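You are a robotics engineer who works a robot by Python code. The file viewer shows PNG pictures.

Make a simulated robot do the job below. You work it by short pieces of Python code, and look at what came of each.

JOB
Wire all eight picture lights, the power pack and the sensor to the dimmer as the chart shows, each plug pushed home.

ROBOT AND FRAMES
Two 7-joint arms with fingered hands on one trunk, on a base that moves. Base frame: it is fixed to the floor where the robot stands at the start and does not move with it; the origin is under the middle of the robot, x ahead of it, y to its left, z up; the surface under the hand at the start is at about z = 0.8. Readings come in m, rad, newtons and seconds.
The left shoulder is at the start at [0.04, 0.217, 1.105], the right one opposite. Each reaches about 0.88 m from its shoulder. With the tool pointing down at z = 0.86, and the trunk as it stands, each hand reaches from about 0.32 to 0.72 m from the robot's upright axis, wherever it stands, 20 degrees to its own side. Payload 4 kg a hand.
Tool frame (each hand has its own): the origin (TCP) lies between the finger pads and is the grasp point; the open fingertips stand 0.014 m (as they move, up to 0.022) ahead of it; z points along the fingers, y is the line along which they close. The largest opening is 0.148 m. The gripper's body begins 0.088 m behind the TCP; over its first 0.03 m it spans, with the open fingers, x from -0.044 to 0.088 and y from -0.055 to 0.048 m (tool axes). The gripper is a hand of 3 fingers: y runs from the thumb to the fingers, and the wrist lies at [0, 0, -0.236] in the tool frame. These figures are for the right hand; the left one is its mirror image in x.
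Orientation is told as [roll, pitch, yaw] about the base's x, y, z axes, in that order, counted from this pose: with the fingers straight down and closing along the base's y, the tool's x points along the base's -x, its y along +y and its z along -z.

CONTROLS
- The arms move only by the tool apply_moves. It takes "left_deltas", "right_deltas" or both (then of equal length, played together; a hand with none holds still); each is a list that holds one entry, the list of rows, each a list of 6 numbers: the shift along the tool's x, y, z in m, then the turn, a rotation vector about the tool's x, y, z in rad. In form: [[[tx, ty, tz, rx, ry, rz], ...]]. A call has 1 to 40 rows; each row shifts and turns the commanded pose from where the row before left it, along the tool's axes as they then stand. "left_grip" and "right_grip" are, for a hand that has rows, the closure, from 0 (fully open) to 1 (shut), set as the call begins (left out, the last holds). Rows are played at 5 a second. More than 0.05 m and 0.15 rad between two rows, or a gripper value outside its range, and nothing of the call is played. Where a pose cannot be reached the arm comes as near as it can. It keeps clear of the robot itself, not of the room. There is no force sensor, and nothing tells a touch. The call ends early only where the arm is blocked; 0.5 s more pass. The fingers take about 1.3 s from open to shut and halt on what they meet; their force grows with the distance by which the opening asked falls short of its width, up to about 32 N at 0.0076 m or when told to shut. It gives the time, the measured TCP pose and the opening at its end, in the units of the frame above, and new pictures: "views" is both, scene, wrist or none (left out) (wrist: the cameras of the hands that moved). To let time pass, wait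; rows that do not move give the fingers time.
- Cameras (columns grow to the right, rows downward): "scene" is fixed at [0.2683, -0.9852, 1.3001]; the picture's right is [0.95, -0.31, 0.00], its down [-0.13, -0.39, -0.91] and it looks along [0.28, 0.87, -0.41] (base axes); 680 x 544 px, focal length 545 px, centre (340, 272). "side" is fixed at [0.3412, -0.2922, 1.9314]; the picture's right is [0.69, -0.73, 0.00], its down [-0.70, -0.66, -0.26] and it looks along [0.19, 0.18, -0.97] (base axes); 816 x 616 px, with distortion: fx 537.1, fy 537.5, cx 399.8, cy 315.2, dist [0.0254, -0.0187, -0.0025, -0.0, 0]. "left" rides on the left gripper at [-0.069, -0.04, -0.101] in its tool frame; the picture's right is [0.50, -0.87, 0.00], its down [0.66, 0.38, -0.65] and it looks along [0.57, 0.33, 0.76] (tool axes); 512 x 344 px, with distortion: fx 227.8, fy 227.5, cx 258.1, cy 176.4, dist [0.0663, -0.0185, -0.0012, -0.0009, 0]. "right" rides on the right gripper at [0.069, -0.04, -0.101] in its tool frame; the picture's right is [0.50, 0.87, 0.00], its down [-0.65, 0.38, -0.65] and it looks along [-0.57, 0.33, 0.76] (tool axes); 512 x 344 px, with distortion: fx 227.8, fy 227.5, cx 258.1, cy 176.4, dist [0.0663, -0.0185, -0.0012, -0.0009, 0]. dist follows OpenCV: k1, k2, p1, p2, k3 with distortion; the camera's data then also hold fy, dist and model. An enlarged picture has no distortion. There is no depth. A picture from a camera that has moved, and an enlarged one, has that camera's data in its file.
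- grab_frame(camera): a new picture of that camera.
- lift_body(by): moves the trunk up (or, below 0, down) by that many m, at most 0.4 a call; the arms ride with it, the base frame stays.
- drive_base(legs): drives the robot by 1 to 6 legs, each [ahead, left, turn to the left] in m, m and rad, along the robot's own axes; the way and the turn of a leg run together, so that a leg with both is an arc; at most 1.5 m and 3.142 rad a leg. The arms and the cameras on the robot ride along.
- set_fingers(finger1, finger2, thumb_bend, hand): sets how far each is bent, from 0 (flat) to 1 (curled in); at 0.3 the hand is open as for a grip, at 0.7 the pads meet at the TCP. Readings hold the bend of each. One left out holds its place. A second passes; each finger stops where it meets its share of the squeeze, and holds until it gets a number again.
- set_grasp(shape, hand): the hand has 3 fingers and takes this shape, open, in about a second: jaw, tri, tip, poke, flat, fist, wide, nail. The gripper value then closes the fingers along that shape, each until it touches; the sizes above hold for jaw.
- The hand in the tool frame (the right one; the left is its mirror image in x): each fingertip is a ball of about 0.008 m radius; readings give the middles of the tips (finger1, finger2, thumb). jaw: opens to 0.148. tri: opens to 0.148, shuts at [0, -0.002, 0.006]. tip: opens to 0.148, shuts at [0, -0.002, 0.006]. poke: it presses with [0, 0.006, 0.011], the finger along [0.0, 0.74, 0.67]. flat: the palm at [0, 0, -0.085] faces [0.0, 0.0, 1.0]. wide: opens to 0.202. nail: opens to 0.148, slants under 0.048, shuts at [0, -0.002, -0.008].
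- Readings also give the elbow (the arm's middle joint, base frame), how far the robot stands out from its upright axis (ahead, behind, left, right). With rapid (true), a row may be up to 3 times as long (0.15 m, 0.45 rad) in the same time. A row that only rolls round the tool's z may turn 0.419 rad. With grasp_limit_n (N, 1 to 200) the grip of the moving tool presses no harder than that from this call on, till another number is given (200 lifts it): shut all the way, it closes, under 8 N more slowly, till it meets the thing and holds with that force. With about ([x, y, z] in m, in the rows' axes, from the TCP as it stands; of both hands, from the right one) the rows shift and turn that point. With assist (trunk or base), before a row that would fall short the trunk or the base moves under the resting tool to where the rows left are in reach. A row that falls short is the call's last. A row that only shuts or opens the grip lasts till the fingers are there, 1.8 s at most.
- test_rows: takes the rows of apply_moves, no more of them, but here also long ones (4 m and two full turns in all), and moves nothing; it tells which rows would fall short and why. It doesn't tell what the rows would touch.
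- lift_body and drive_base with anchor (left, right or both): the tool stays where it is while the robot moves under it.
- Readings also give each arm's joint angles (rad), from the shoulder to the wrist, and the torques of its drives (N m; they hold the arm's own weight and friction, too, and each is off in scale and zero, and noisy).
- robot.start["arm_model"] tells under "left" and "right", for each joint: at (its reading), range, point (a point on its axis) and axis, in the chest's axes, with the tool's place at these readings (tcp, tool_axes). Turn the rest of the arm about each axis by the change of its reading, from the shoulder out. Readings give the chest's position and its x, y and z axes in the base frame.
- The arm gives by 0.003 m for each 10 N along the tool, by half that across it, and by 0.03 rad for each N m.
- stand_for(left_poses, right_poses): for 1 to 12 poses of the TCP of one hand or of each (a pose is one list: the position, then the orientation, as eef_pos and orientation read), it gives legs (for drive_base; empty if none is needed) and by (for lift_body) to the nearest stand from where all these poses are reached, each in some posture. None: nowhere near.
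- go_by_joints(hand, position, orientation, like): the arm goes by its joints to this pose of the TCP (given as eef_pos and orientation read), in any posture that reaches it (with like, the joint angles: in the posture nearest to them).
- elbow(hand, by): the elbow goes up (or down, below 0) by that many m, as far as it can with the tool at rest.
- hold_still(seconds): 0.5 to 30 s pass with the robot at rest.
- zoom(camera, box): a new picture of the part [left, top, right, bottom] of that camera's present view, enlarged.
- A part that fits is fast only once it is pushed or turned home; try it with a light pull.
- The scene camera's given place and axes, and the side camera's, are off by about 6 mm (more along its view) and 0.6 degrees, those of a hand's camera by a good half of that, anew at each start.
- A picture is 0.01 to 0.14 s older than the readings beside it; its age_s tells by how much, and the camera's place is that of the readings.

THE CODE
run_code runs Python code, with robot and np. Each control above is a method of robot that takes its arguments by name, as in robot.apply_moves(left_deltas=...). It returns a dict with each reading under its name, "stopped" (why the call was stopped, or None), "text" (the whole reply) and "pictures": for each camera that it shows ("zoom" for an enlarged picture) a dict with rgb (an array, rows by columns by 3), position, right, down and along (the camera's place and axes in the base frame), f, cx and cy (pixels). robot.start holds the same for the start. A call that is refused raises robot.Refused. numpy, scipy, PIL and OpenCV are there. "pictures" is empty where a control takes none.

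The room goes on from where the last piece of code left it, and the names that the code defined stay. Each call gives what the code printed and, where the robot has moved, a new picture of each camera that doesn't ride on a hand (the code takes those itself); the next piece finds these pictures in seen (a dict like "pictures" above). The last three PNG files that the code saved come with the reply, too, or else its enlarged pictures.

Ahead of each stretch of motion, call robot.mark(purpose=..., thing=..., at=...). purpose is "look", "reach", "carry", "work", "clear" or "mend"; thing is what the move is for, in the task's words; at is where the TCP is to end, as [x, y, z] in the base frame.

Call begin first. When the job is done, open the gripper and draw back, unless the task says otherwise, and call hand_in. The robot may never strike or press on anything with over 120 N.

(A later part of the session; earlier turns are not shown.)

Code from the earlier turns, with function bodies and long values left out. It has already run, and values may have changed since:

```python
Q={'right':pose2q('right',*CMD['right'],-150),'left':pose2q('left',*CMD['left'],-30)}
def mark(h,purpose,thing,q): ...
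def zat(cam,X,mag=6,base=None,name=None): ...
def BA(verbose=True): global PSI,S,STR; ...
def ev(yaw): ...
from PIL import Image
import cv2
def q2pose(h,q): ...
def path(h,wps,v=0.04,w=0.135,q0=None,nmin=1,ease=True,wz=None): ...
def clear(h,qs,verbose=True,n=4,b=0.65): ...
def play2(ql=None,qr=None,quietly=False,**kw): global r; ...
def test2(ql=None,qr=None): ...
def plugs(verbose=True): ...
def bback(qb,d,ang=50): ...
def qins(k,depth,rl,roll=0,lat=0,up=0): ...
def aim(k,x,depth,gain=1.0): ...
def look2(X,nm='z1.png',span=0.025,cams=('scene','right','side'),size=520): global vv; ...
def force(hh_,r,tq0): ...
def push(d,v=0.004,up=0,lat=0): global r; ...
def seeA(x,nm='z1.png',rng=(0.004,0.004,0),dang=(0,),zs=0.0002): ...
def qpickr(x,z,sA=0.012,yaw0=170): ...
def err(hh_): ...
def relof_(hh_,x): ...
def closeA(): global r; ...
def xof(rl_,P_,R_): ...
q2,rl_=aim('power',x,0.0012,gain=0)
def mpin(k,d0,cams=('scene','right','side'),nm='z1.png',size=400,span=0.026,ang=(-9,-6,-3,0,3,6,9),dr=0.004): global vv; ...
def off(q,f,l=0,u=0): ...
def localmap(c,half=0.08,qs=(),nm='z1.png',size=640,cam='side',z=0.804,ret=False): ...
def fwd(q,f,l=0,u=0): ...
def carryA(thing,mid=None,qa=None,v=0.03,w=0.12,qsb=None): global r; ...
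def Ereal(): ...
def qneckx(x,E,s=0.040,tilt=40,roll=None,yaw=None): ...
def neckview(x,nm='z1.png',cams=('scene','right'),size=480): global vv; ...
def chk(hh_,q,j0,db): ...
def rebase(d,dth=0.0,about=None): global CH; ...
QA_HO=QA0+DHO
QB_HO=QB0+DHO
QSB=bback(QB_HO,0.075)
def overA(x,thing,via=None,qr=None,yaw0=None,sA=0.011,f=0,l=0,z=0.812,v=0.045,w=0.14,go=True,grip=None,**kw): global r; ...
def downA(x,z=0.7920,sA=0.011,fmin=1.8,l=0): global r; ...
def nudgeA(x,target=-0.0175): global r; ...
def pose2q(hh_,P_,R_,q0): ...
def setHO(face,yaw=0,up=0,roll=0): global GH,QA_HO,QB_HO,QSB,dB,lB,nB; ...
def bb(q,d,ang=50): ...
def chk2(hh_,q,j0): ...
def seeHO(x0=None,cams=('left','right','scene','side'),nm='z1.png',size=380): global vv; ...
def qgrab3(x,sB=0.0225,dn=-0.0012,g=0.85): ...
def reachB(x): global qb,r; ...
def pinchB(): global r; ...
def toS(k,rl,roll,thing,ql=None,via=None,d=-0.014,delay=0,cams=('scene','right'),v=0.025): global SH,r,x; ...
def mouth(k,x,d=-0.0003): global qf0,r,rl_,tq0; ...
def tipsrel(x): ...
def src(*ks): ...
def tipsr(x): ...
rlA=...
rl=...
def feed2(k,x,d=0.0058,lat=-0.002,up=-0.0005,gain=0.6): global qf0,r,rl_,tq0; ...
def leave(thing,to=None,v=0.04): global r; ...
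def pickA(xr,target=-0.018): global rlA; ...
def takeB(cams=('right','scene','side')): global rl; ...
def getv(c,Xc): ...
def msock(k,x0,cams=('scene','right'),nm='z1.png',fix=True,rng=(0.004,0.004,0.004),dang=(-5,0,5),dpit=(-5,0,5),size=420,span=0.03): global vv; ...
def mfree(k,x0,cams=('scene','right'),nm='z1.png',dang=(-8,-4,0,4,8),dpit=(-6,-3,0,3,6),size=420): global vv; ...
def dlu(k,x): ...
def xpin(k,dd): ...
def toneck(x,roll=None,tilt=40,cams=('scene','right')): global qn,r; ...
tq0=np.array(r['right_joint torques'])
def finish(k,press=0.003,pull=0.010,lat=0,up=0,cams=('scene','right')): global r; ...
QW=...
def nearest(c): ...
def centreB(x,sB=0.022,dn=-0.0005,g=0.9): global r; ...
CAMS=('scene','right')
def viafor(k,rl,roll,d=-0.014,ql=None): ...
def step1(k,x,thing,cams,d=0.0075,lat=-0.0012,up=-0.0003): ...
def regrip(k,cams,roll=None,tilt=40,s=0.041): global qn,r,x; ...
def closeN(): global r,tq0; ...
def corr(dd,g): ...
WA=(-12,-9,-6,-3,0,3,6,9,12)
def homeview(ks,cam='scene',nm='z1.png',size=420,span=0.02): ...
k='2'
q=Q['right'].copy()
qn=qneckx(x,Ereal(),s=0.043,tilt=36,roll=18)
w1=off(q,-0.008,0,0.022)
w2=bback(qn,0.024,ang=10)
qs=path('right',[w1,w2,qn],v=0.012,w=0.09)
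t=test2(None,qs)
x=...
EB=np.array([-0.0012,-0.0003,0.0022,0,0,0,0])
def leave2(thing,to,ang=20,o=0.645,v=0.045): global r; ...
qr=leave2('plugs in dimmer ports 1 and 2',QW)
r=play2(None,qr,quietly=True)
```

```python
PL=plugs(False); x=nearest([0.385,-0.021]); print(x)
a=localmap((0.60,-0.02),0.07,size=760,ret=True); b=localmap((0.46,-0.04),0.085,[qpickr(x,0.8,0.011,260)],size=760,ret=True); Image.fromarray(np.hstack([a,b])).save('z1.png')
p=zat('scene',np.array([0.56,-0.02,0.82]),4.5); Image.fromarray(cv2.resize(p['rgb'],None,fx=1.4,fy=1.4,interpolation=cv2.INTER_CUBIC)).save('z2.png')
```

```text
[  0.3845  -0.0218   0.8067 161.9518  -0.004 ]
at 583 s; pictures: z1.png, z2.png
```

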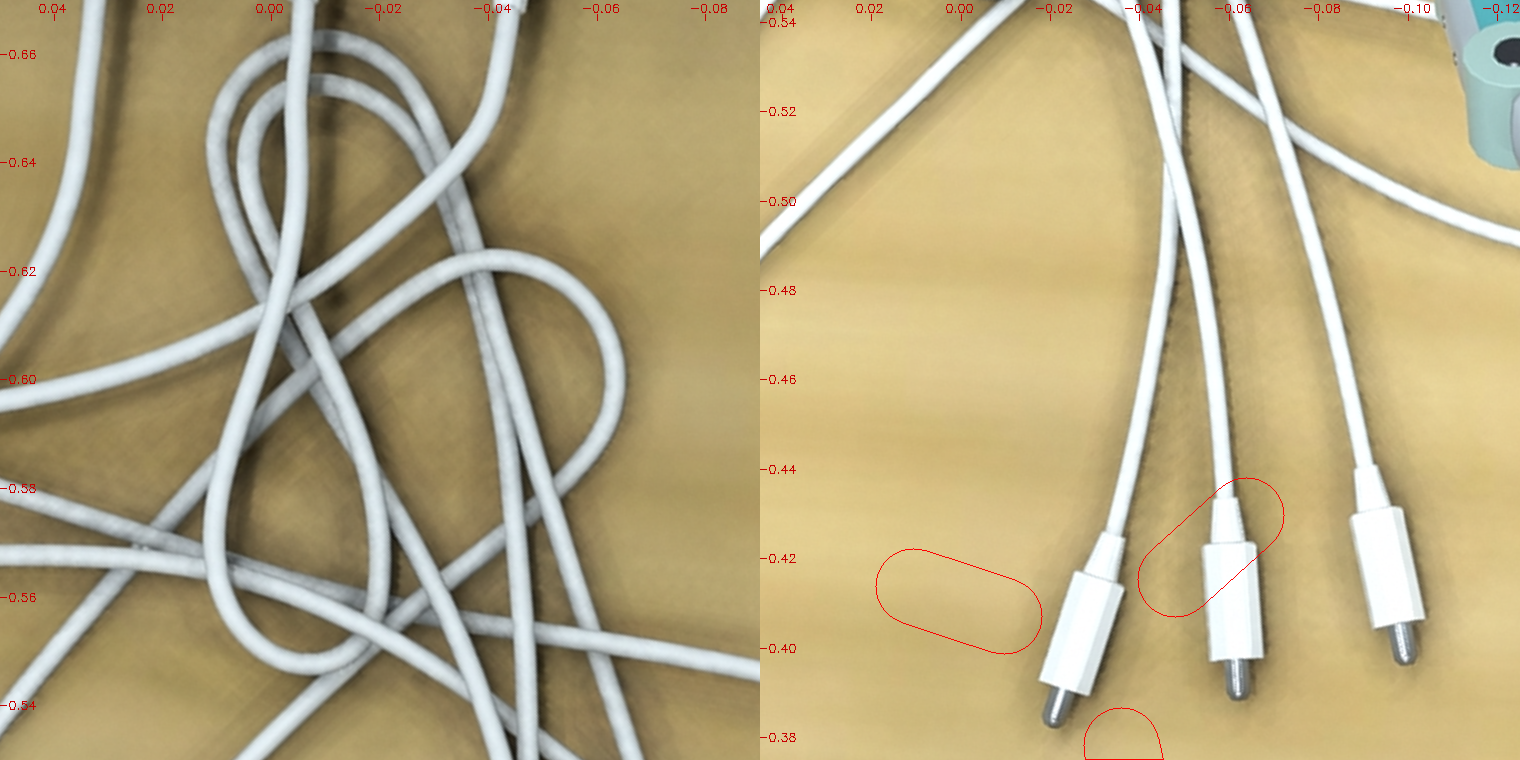

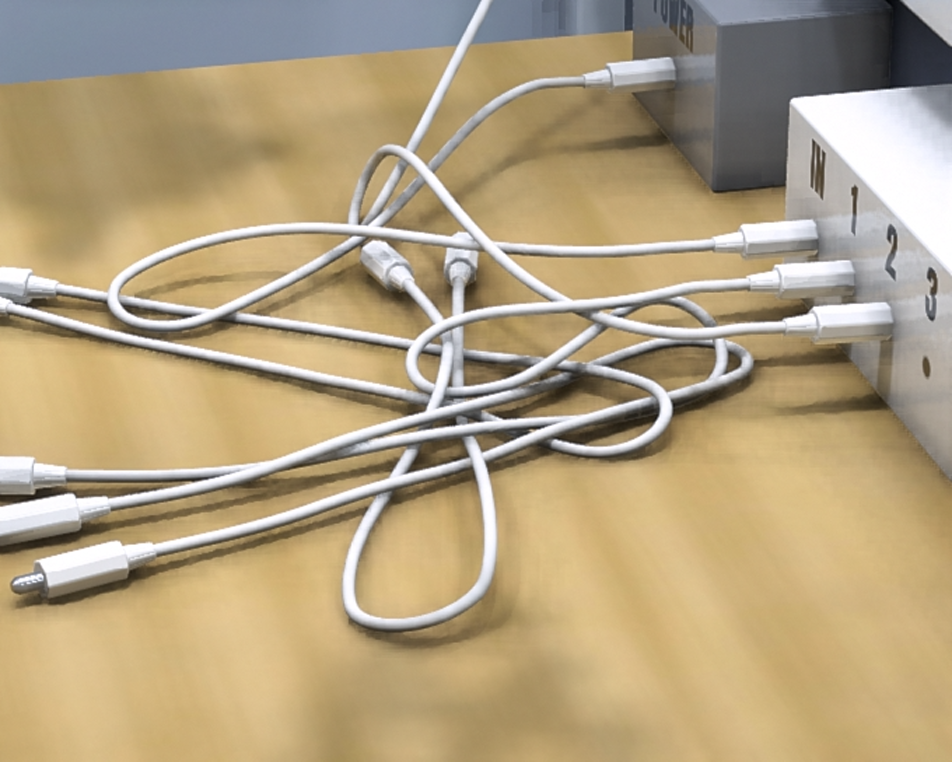

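```python
xr=overA(x,'plug E2 on the table',yaw0=250,f=0.046,l=-0.004,z=0.806)
print(err('left')[:3]*1000)
a=relof_('left',xr); print(a)
```

```text
10 clear 0.03 every row is in reach
seen [  0.3864  -0.0211   0.8067 161.975   -0.0134] shift [ 0.0018  0.0007 -0.      0.0232 -0.0094]
[1.2693 0.1738 1.3   ]
(array([ 0.0252, -0.0003,  0.0065]), array([-1.    ,  0.    ,  0.0058]))
at 586 s; pictures: scene, side, z1.png
```

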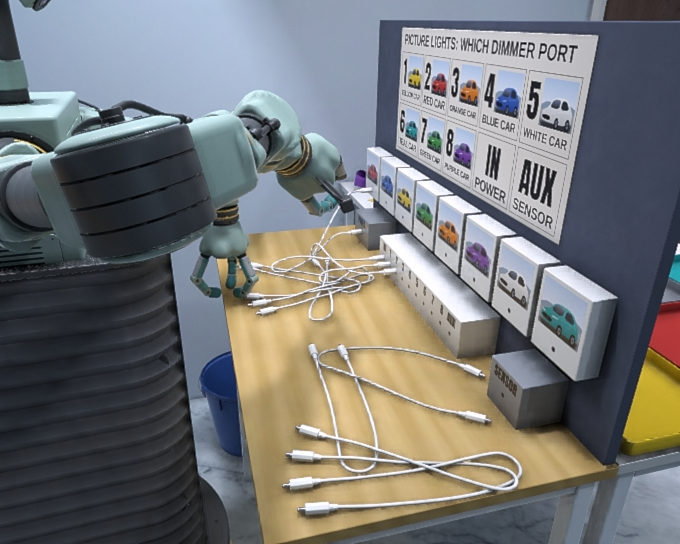

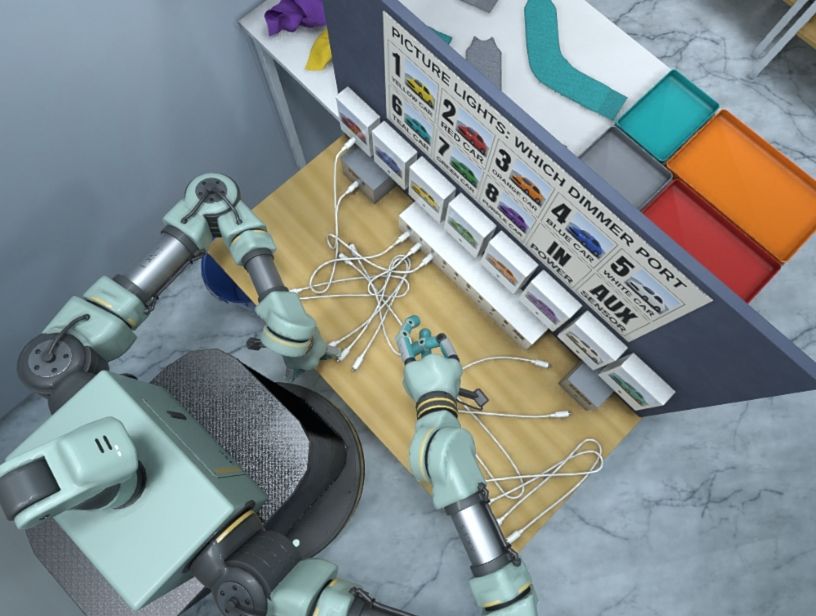

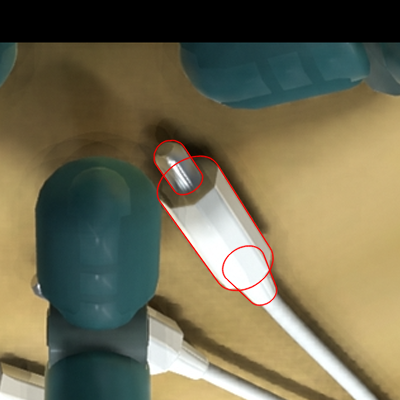

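```python
e=err('left'); e[2]=0; q0=qpickr(xr,0.7945,0.011,250)-e; tq=np.array(r['left_joint torques'])
qs=[fwd(q0,0.045,-0.004,0.004),fwd(q0,0.043,-0.004,0.0005),fwd(q0,0.032,-0.004),fwd(q0,0.021,-0.004),fwd(q0,0.010,-0.002),fwd(q0,-0.002,0.001),fwd(q0,-0.007,0.003),fwd(q0,0,0.0),fwd(q0,0,0.0)]
r=play2(qs,None,quietly=True); print(force('left',r,tq),r['left_eef_pos'])
xr=seeA(xr,rng=(0.007,0.007,0),dang=(-8,-4,0,4,8)); print(xr,relof_('left',xr))
p=zat('left',xr[:3]-0.02*ev(xr[3]),1.8); Image.fromarray(p['rgb']).save('z2.png')
```

```text
[0.2 0.1 0.6] [0.3986, -0.0291, 0.8023]
[  0.3851  -0.0178   0.8067 160.6164  -0.0108] (array([-0.0164, -0.0065, -0.0043]), array([-0.9997, -0.0237,  0.0039]))
at 588 s; pictures: scene, side, z1.png, z2.png
```

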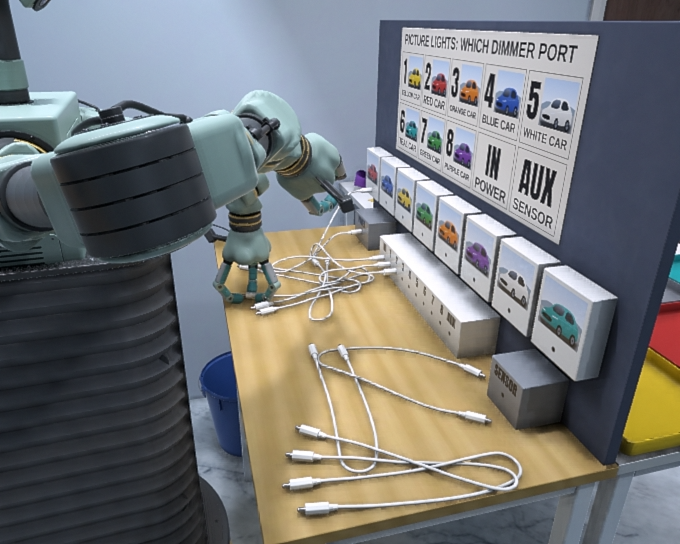

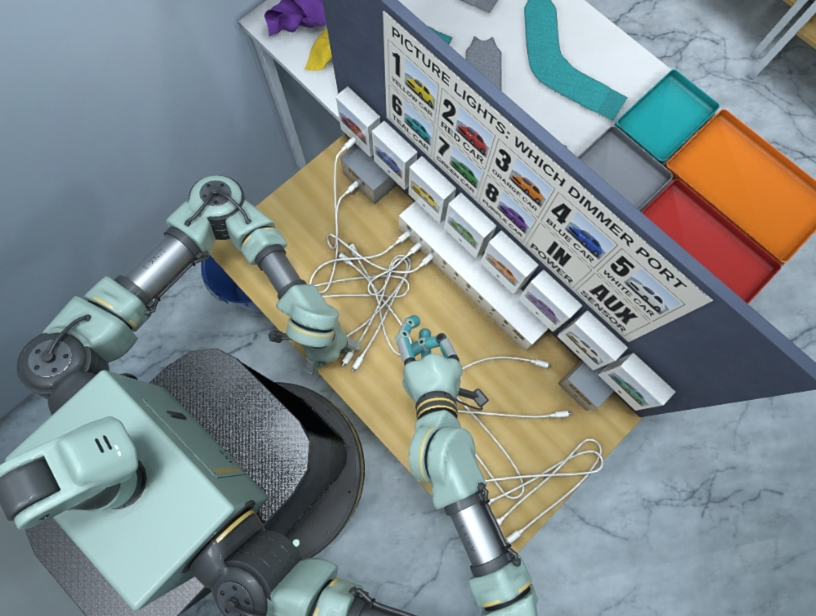

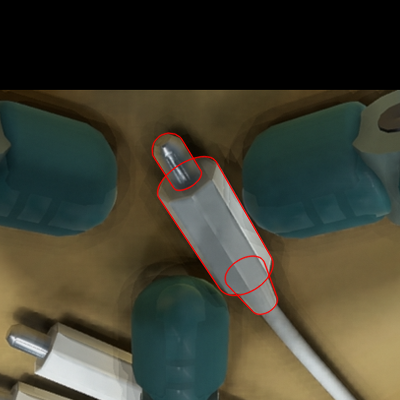

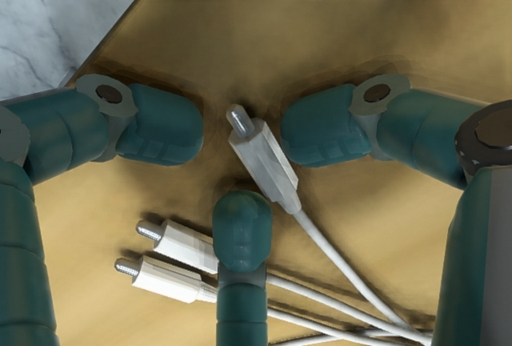

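```python
def settleA(x,target=-0.018,z=0.792,fmin=1.8):
    global r,rlA
    tq=np.array(r['left_joint torques']); a=relof_('left',x); q=fwd(Q['left'],target-a[0][0],a[0][1]+0.004); z0=q[2]; q[2]=z
    r=play2([fwd(q,0,0,0.6*(z0-z)),q],None,quietly=True)
    for i in range(4):
        F=force('left',r,tq); print('z',round(Q['left'][2],4),'F',F,'tcp z',r['left_eef_pos'][2])
        if F[2]<-fmin or i==3: break
        r=play2([fwd(Q['left'],0,0,-0.001)],None,quietly=True)
    x=seeA(x,nm='z2.png'); a=relof_('left',x); print('ball in tool',(a[0]*1000).round(1))
    if -0.0197<a[0][0]<-0.0155: rlA=closeA(); return True
    return False
settleA(xr)
```

```text
z 0.792 F [ 0.4 -0.2  0.1] tcp z 0.7992
z 0.791 F [ 0.8  0.2 -1.9] tcp z 0.7989
ball in tool [-18.4  -3.9  -7.7]
590.2 [[-0.014, 0.0079, -0.0077], [0.0137, 0.0079, -0.0078], [-0.0001, -0.0168, -0.0081]]
held: score 34 ball [-15.2  -2.   -5.6] yaw 5.8 pitch -1.9 [[-0.013, 0.008, -0.0089], [0.0119, 0.0075, -0.0097], [0.0001, -0.0165, -0.0094]]
at 592 s; pictures: scene, side, z2.png, z1.png
```

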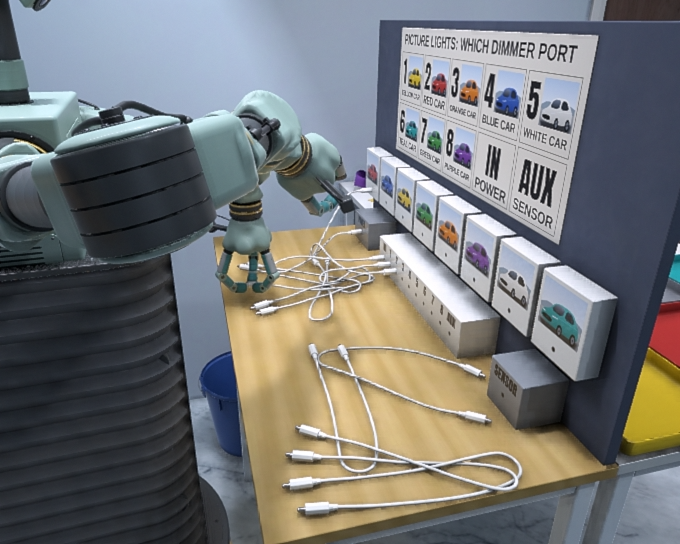

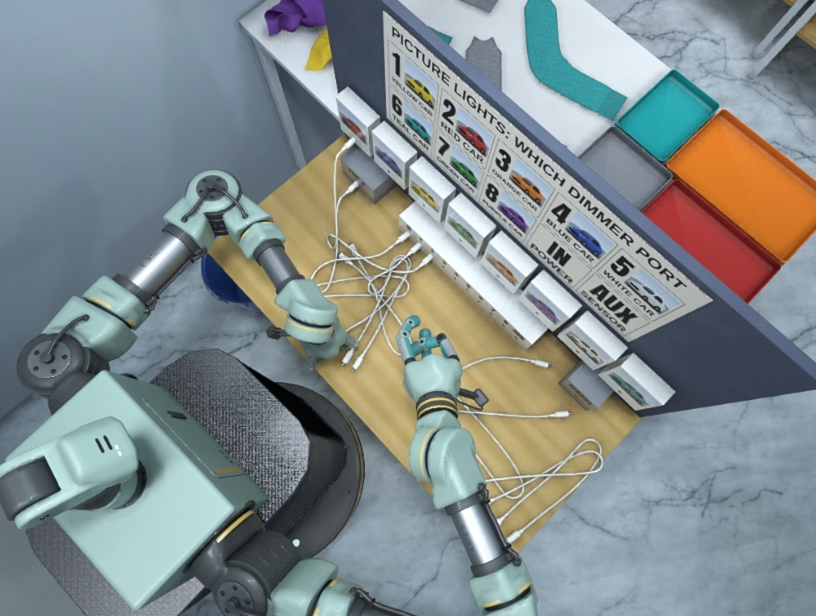

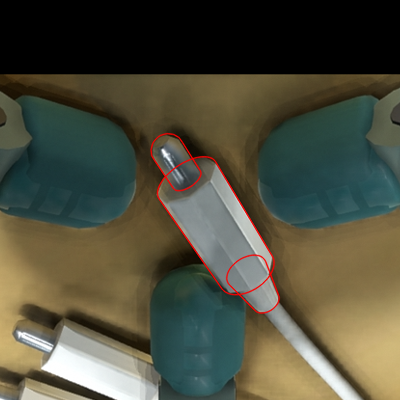

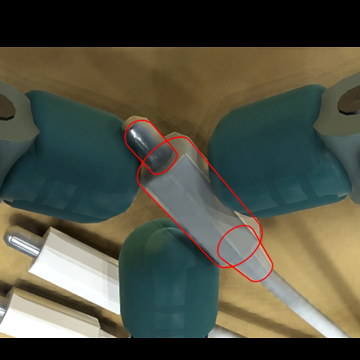

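```python
setHO((0.59,0.02,0.975),22); jl=r['left_joint angles']; jr=r['right_joint angles']; print(chk2('left',QA_HO,jl),chk2('right',QB_HO,jr),chk2('right',QSB,jr))
q=Q['left']; 
ok=carryA('plug E2 to the handover',mid=np.r_[0.50,0.02,0.935,178,-15,0,0],w=0.125)
if ok: xB=seeHO(cams=('left','right','side'))
```

```text
ok(j4 0.67) ok(j4 0.58) ok(j4 0.39)
23 clear 0.03 every row is in reach
597.4 [[-0.0129, 0.0058, -0.0096], [0.0119, 0.0075, -0.0097], [0.0, -0.0162, -0.0073]]
plug [ 0.5941  0.0243  0.9748 39.7371 -6.8207] score 69 in left [-15.4  -1.9  -8.9] [-0.94  0.13 -0.3 ]
at 597 s; pictures: scene, side, z1.png
```

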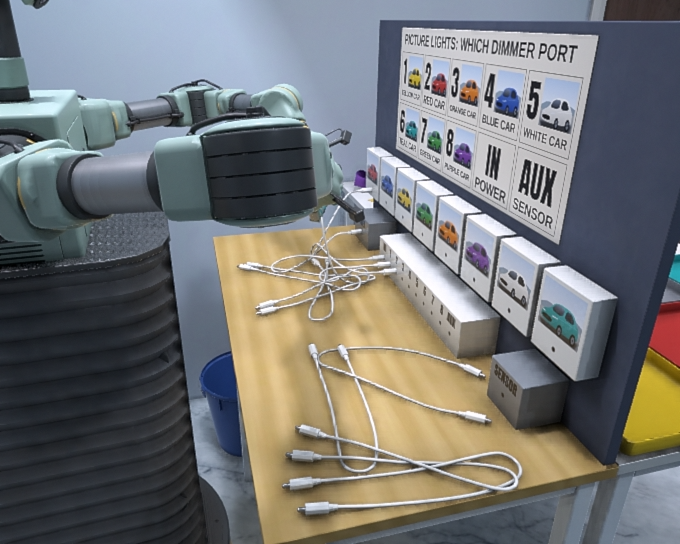

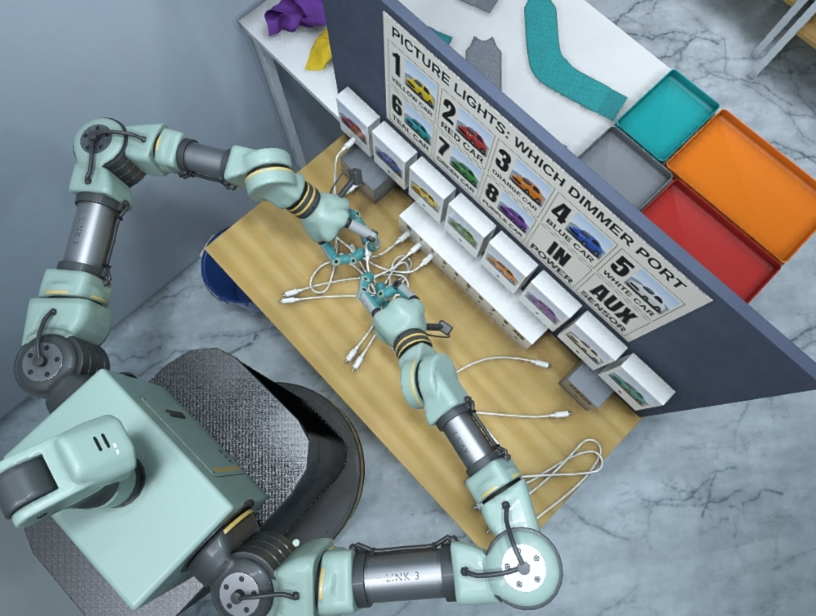

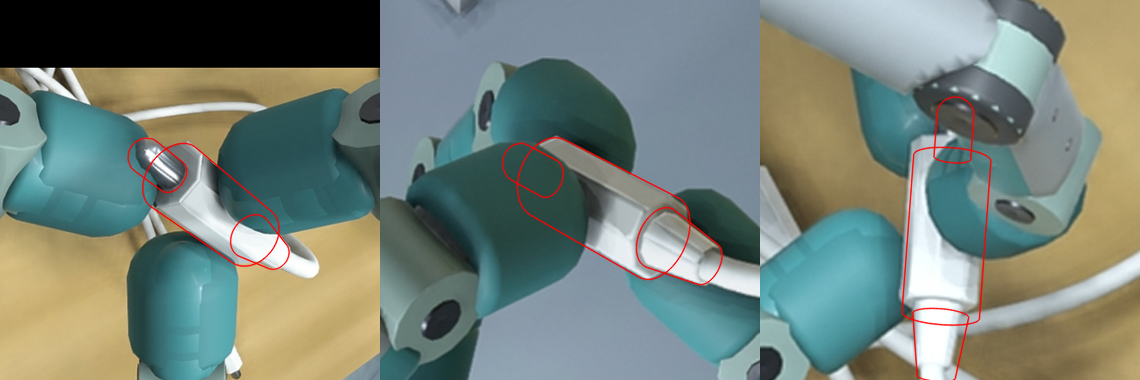

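```python
eB=np.array([0.0003,-0.0025,0.0043,0,0,0,0])
xB=reachB(xB); print(err('right')*1000, r['right_fingertips'][:2])
```

```text
[(('frT', 'fT-1'), np.float64(-0.9)), (('fr0', 'fT-1'), np.float64(1.0)), (('thT', 'fT-1'), np.float64(3.1)), (('fr0', 'f20'), np.float64(5.5))]
[  0.571   0.007   0.971 404.234  57.826  51.871 180.   ] every row is in reach
plug [ 0.5944  0.024   0.9746 38.0258 -7.2548] score 67 in left [-15.6  -2.   -8.9] [-0.95  0.11 -0.28]
pinch point: sB, n, lateral mm [22.4 -0.4 -0.3]
[ 0.5747 -2.8535  4.0989  0.      0.      0.      0.    ] [[0.016, 0.0096, 0.0065], [-0.0172, 0.0101, 0.0058]]
at 599 s; pictures: scene, side, z1.png
```

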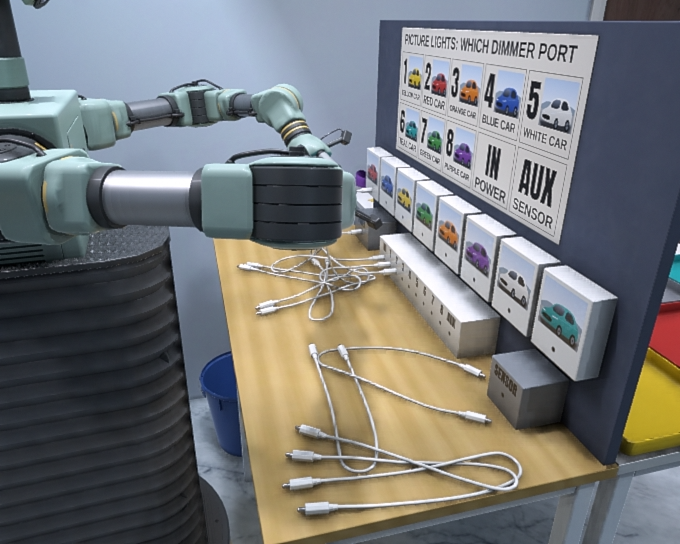

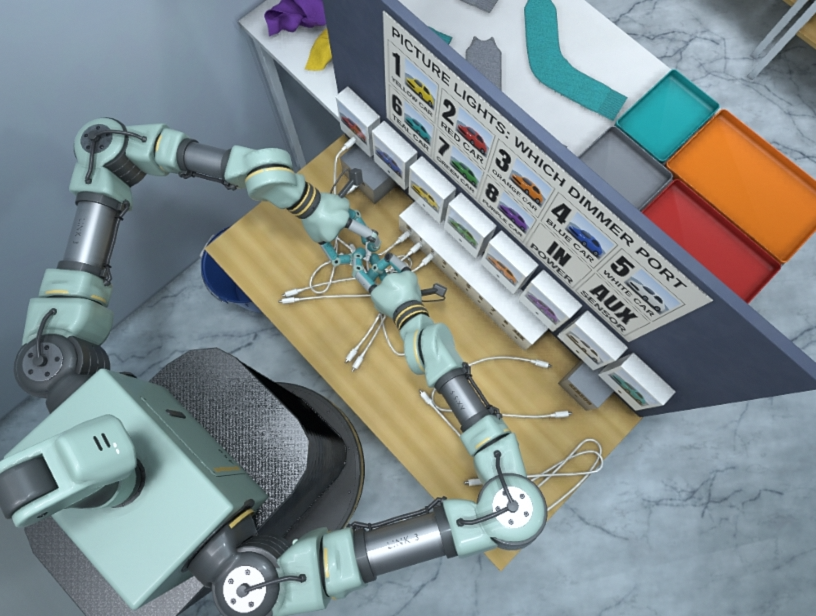

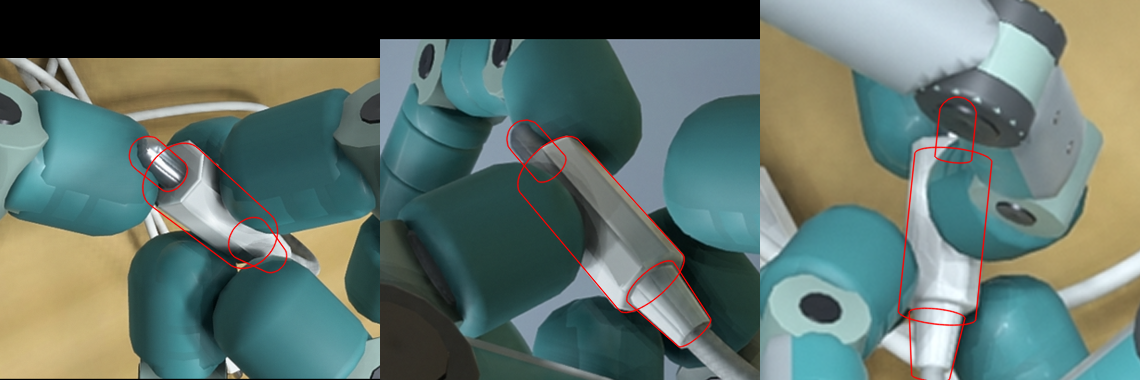

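```python
takeB(cams=('right','left','side'))
```

```text
[0.68, 0.65, 1.0] [[0.0093, 0.0053, 0.008], [-0.0147, 0.0055, 0.009]] sep 0.024
603.4 [[0.0095, 0.0044, 0.0067], [-0.015, 0.0045, 0.0095]]
score 77 48 in pinch [ -1.2 -16.4  26.4] [ 0.007 -0.707  0.707] tilt 45.0
s 20.9 n -1.8
at 603 s; pictures: scene, side, z1.png
```

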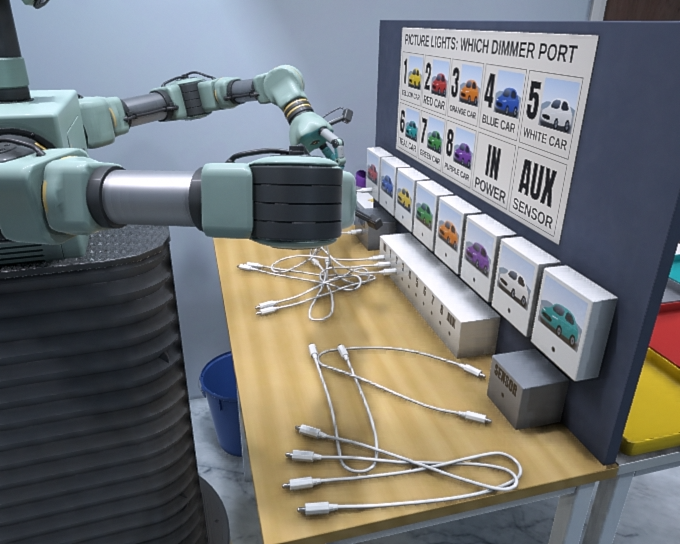

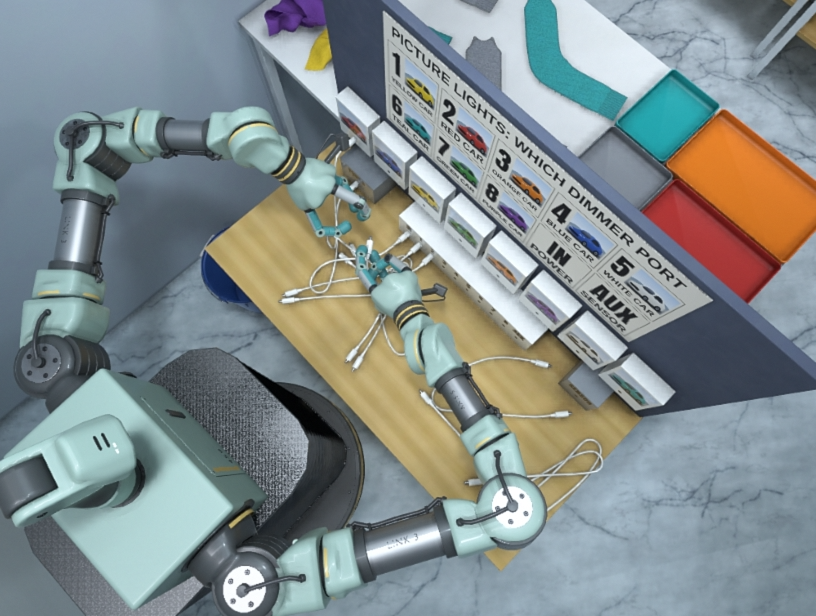

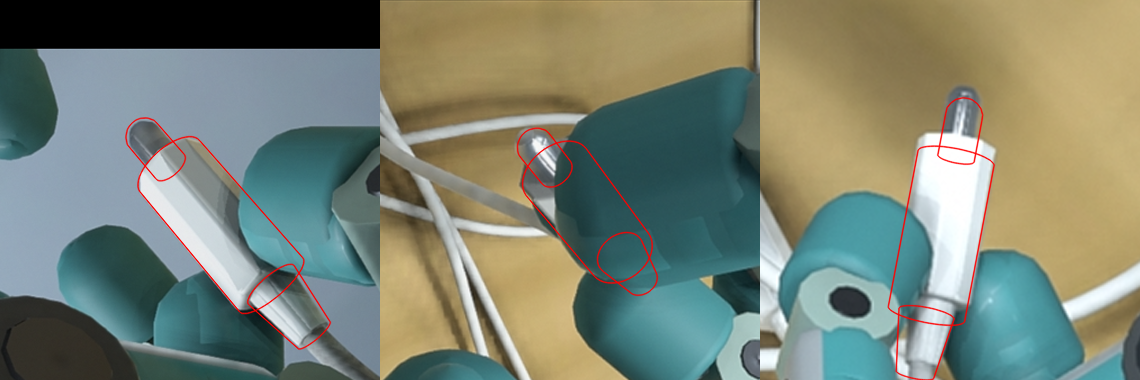

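```python
CAMS=('scene','right'); k='yellow'; roll=14
ql=path('left',[np.r_[0.47,0.16,0.98,190,0,0,0]],v=0.035,w=0.13)
clear('right',[qins(k,0.003,rl,roll)]); via=viafor(k,rl,roll)
if via: x=toS(k,rl,roll,'plug E2 to the yellow light',ql=ql,via=via)
```

```text
clear [('thumbk', 'lights', 25), ('f10', 'lights', 28), ('f20', 'lights', 28), ('f10', 'dimmer', 38)]
via 0 0 0
clear [('f10', 'dimmer', 40), ('thumbk', 'lights', 41)]
13 hands 0.03 every row is in reach
607.2 [[0.0081, 0.0039, 0.0068], [-0.015, 0.0045, 0.0095]]
scene shift [ 0.2 -0.1 -0.2] ; right shift [0.4 0.1 0.3] ; ball (depth,left,up) [-13.6   0.6  -1.3] yaw err 2.3 pitch 4.6
at 607 s; pictures: scene, side, z1.png
```

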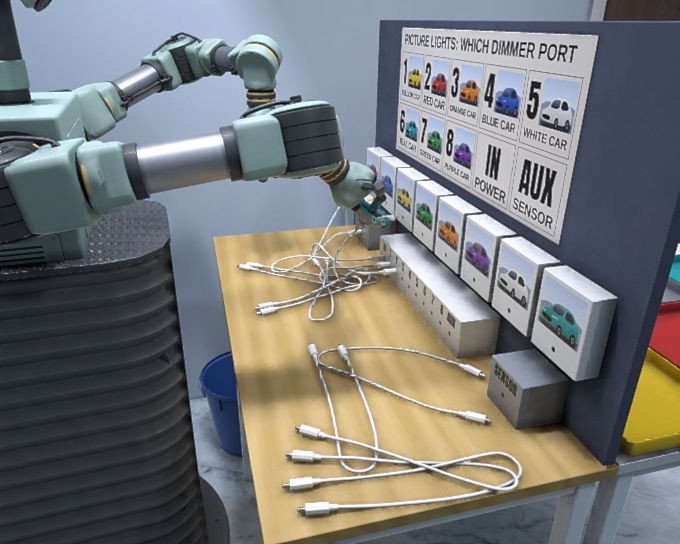

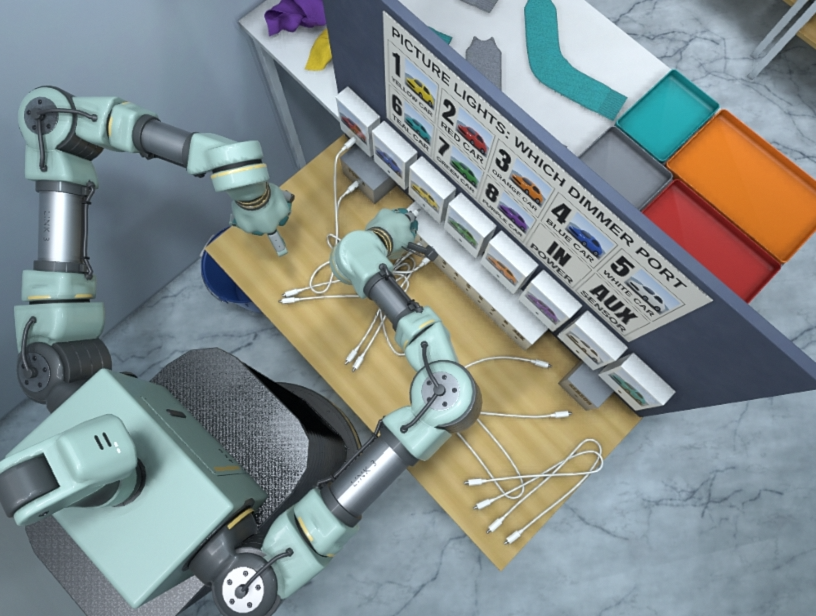

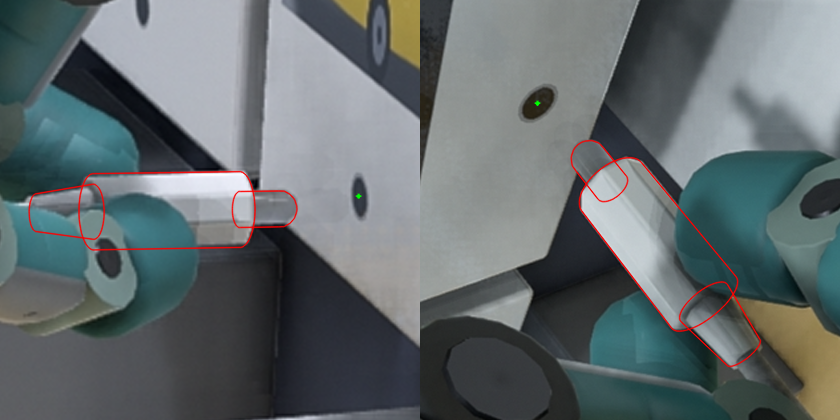

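```python
x,dd=step1(k,x,'plug E2 into the yellow light',CAMS,d=0.0075,lat=-0.001,up=0.0003)
```

```text
clear [('f20', 'lights', 28), ('f10', 'lights', 29)]
ball (depth,left,up) [-7.7 -2.6  2.8] yaw err -0.0 pitch -1.7
at 608 s; pictures: scene, side, z1.png, z2.png
```

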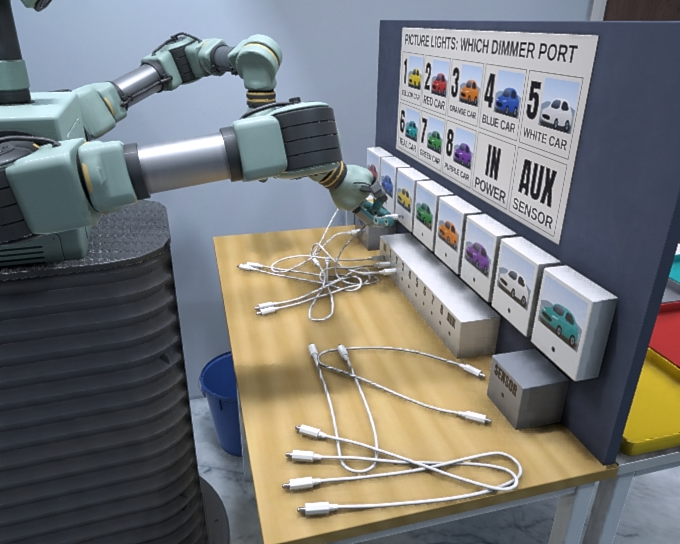

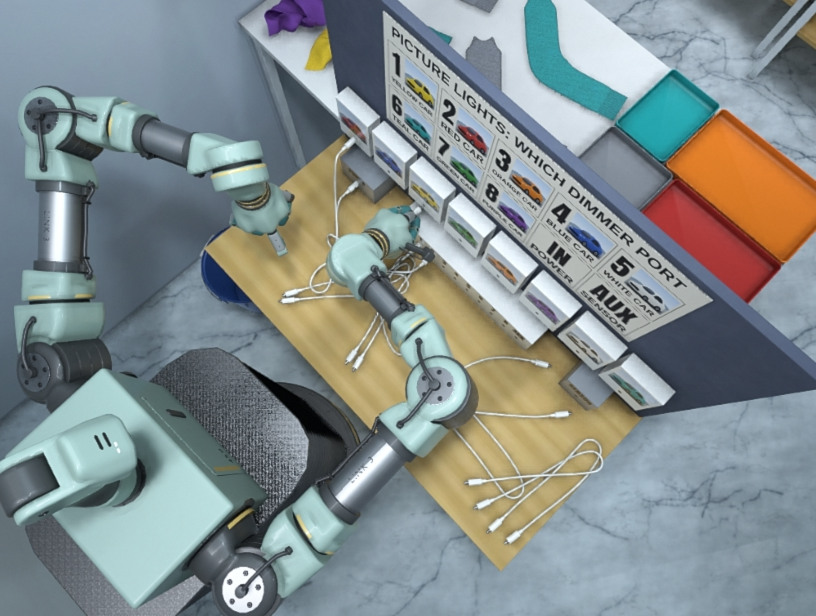

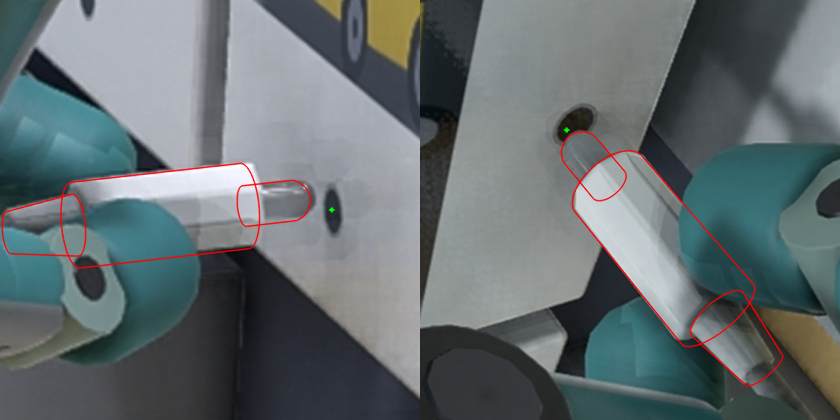

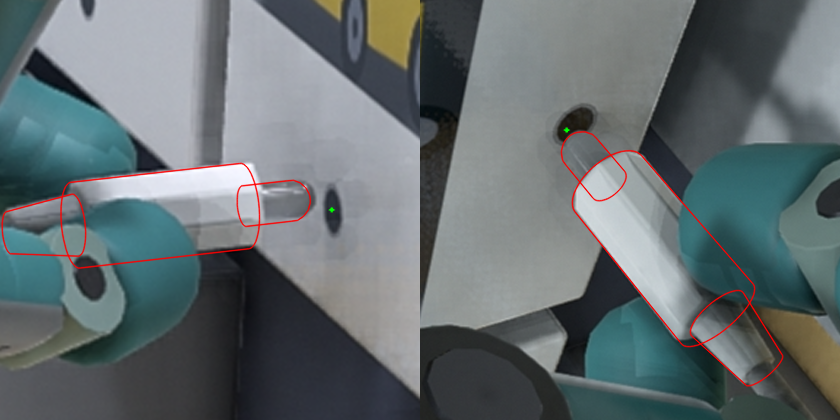

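```python
x=msock(k,x,cams=CAMS,fix=True,rng=(0.003,0.003,0.003),dang=(-3,0,3),dpit=(-3,0,3)); print(err('right')[:3]*1000)
```

```text
scene shift [ 0.2 -0.2 -0.2] ; right shift [0.3 0.9 1.4] ; ball (depth,left,up) [-6.1  0.1  2. ] yaw err -0.3 pitch -1.5
[ 0.8072 -2.8446  6.6078]
at 608 s; pictures: z1.png
```

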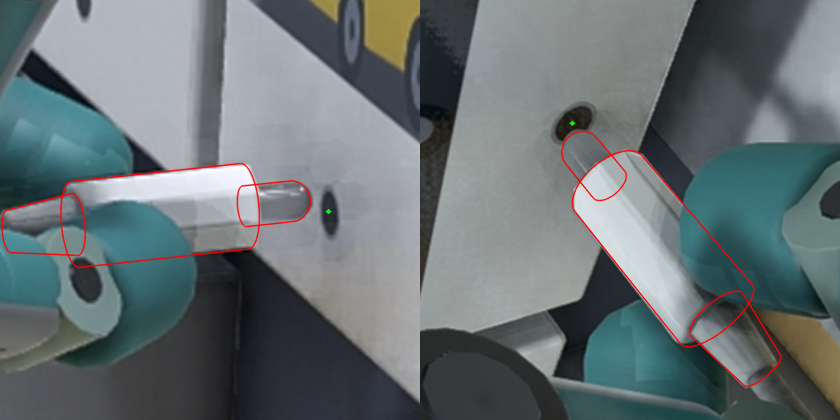

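```python
def nearS(k,x,cams=('scene','right'),d=-0.0058,gain=1.0):
    global r,rl_
    q1,rl_=aim(k,x,d,gain=gain); qs=path('right',[q1],v=0.006,w=0.06); r=play2(None,np.vstack([qs,qs[-1:]]),quietly=True)
    return msock(k,xof(rl_,*q2pose('right',Q['right'])),cams=cams,fix=True,rng=(0.0025,0.0025,0.0025),dang=(-3,0,3),dpit=(-3,0,3))
def feed2(k,x,d=0.0075,lat=-0.001,up=0,gain=0):
    global r,tq0,rl_,qf0
    qf0,rl_=aim(k,x,0,gain=gain); tq0=np.array(r['right_joint torques'])
    qs=[off(qf0,-0.0032),off(qf0,-0.001),off(qf0,0.0015,0.3*lat,0.3*up),off(qf0,0.0045,0.65*lat,0.65*up),off(qf0,d,lat,up),off(qf0,d,lat,up)]
    r=play2(None,qs,quietly=True); print(r['right_fingertips'][:2],'F',force('right',r,tq0))
def step1(k,x,thing,cams,d=0.0075,lat=-0.001,up=0,first=True):
    mark('right','work',thing,aim(k,x,0.002)[0])
    if first: x=nearS(k,x,cams=cams,d=-0.0065)
    e=dlu(k,x)
    if max(abs(e[1]),abs(e[2]))>1.2 or abs(x[3]-PSI)>4.5 or abs(x[4])>4.5: x=nearS(k,x,cams=cams,d=-0.0048,gain=0.7 if max(abs(x[3]-PSI),abs(x[4]))>3 else 0); e=dlu(k,x)
    Image.open('z1.png').copy().save('z2.png')
    if abs(e[1])<1.6 and abs(e[2])<1.6 and abs(x[3]-PSI)<5.5 and abs(x[4])<5.5:
        feed2(k,x,d=d,lat=lat,up=up); return x,mpin(k,0.001,cams=cams,size=480,span=0.022,dr=0.002)
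    return x,None
x,dd=step1(k,x,'plug E2 into the yellow light',CAMS,first=False)
```

```text
scene shift [ 0.2 -0.2 -0.2] ; right shift [0.4 0.8 1.3] ; ball (depth,left,up) [-4.  -0.4 -0.2] yaw err -4.2 pitch -3.2
[[0.0073, 0.0052, 0.0071], [-0.0166, 0.0061, 0.0087]] F [ 6.2 -1.9  0.6]
depth 1.6 mm (home 6.8) yaw err -5.7 pitch -6.1
at 610 s; pictures: scene, side, z2.png, z1.png
```

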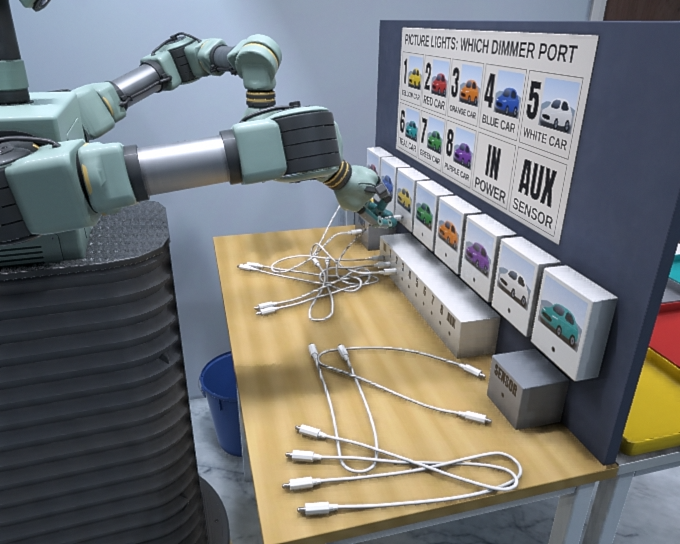

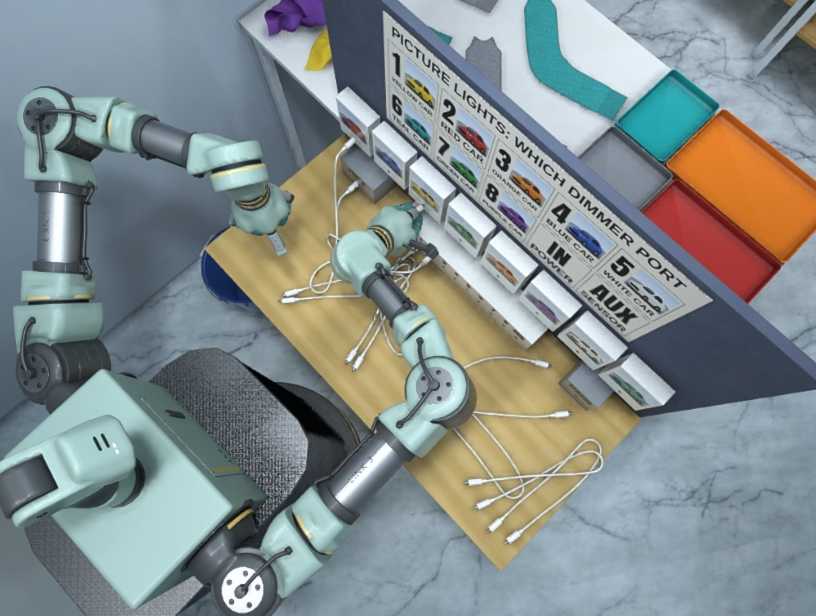

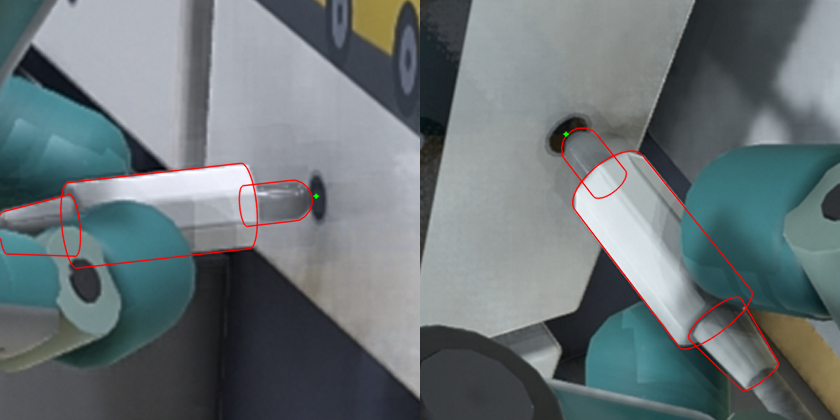

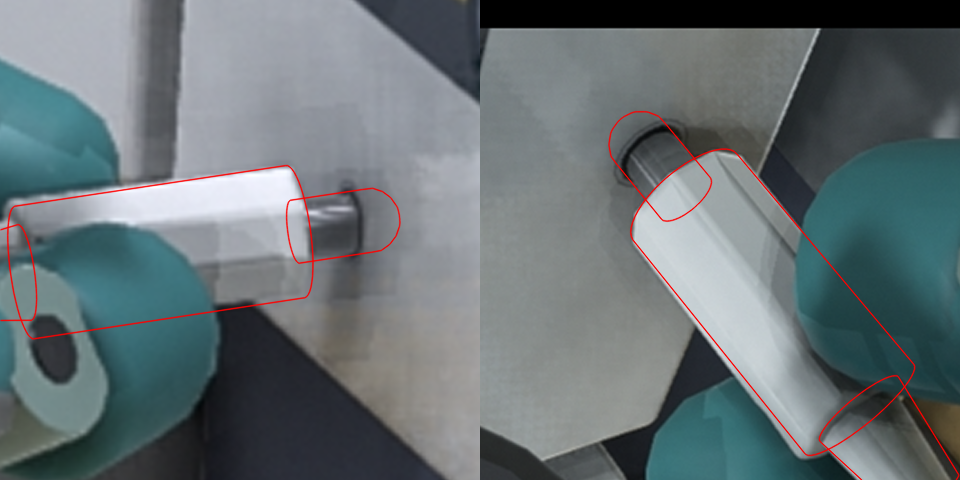

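```python
def level(dd,g=0.8,f=0.0008):
    global r
    c=corr(dd,g*0.028/0.033)
    if max(abs(c['lat']),abs(c['up']))>0.001: q=off(Q['right'],f,c['lat'],c['up']); r=play2(None,[0.5*(q+Q['right']),q],quietly=True)
level(dd); dd=regrip(k,CAMS)
```

```text
depth 2.2 mm (home 6.8) yaw err -0.6 pitch -3.8
clear [('thumbk', 'lights', 16), ('f20', 'lights', 24)]
depth 2.2 mm (home 6.8) yaw err 0.9 pitch -2.1
tips in plug frame (s from face, left, up) [[38.8, -14.3, -9.5], [39.3, 20.8, -1.5], [80.8, -1.5, 17.1]]
err [ 1.4 -1.5  4.2]
at 613 s; pictures: scene, side, z2.png, z1.png
```

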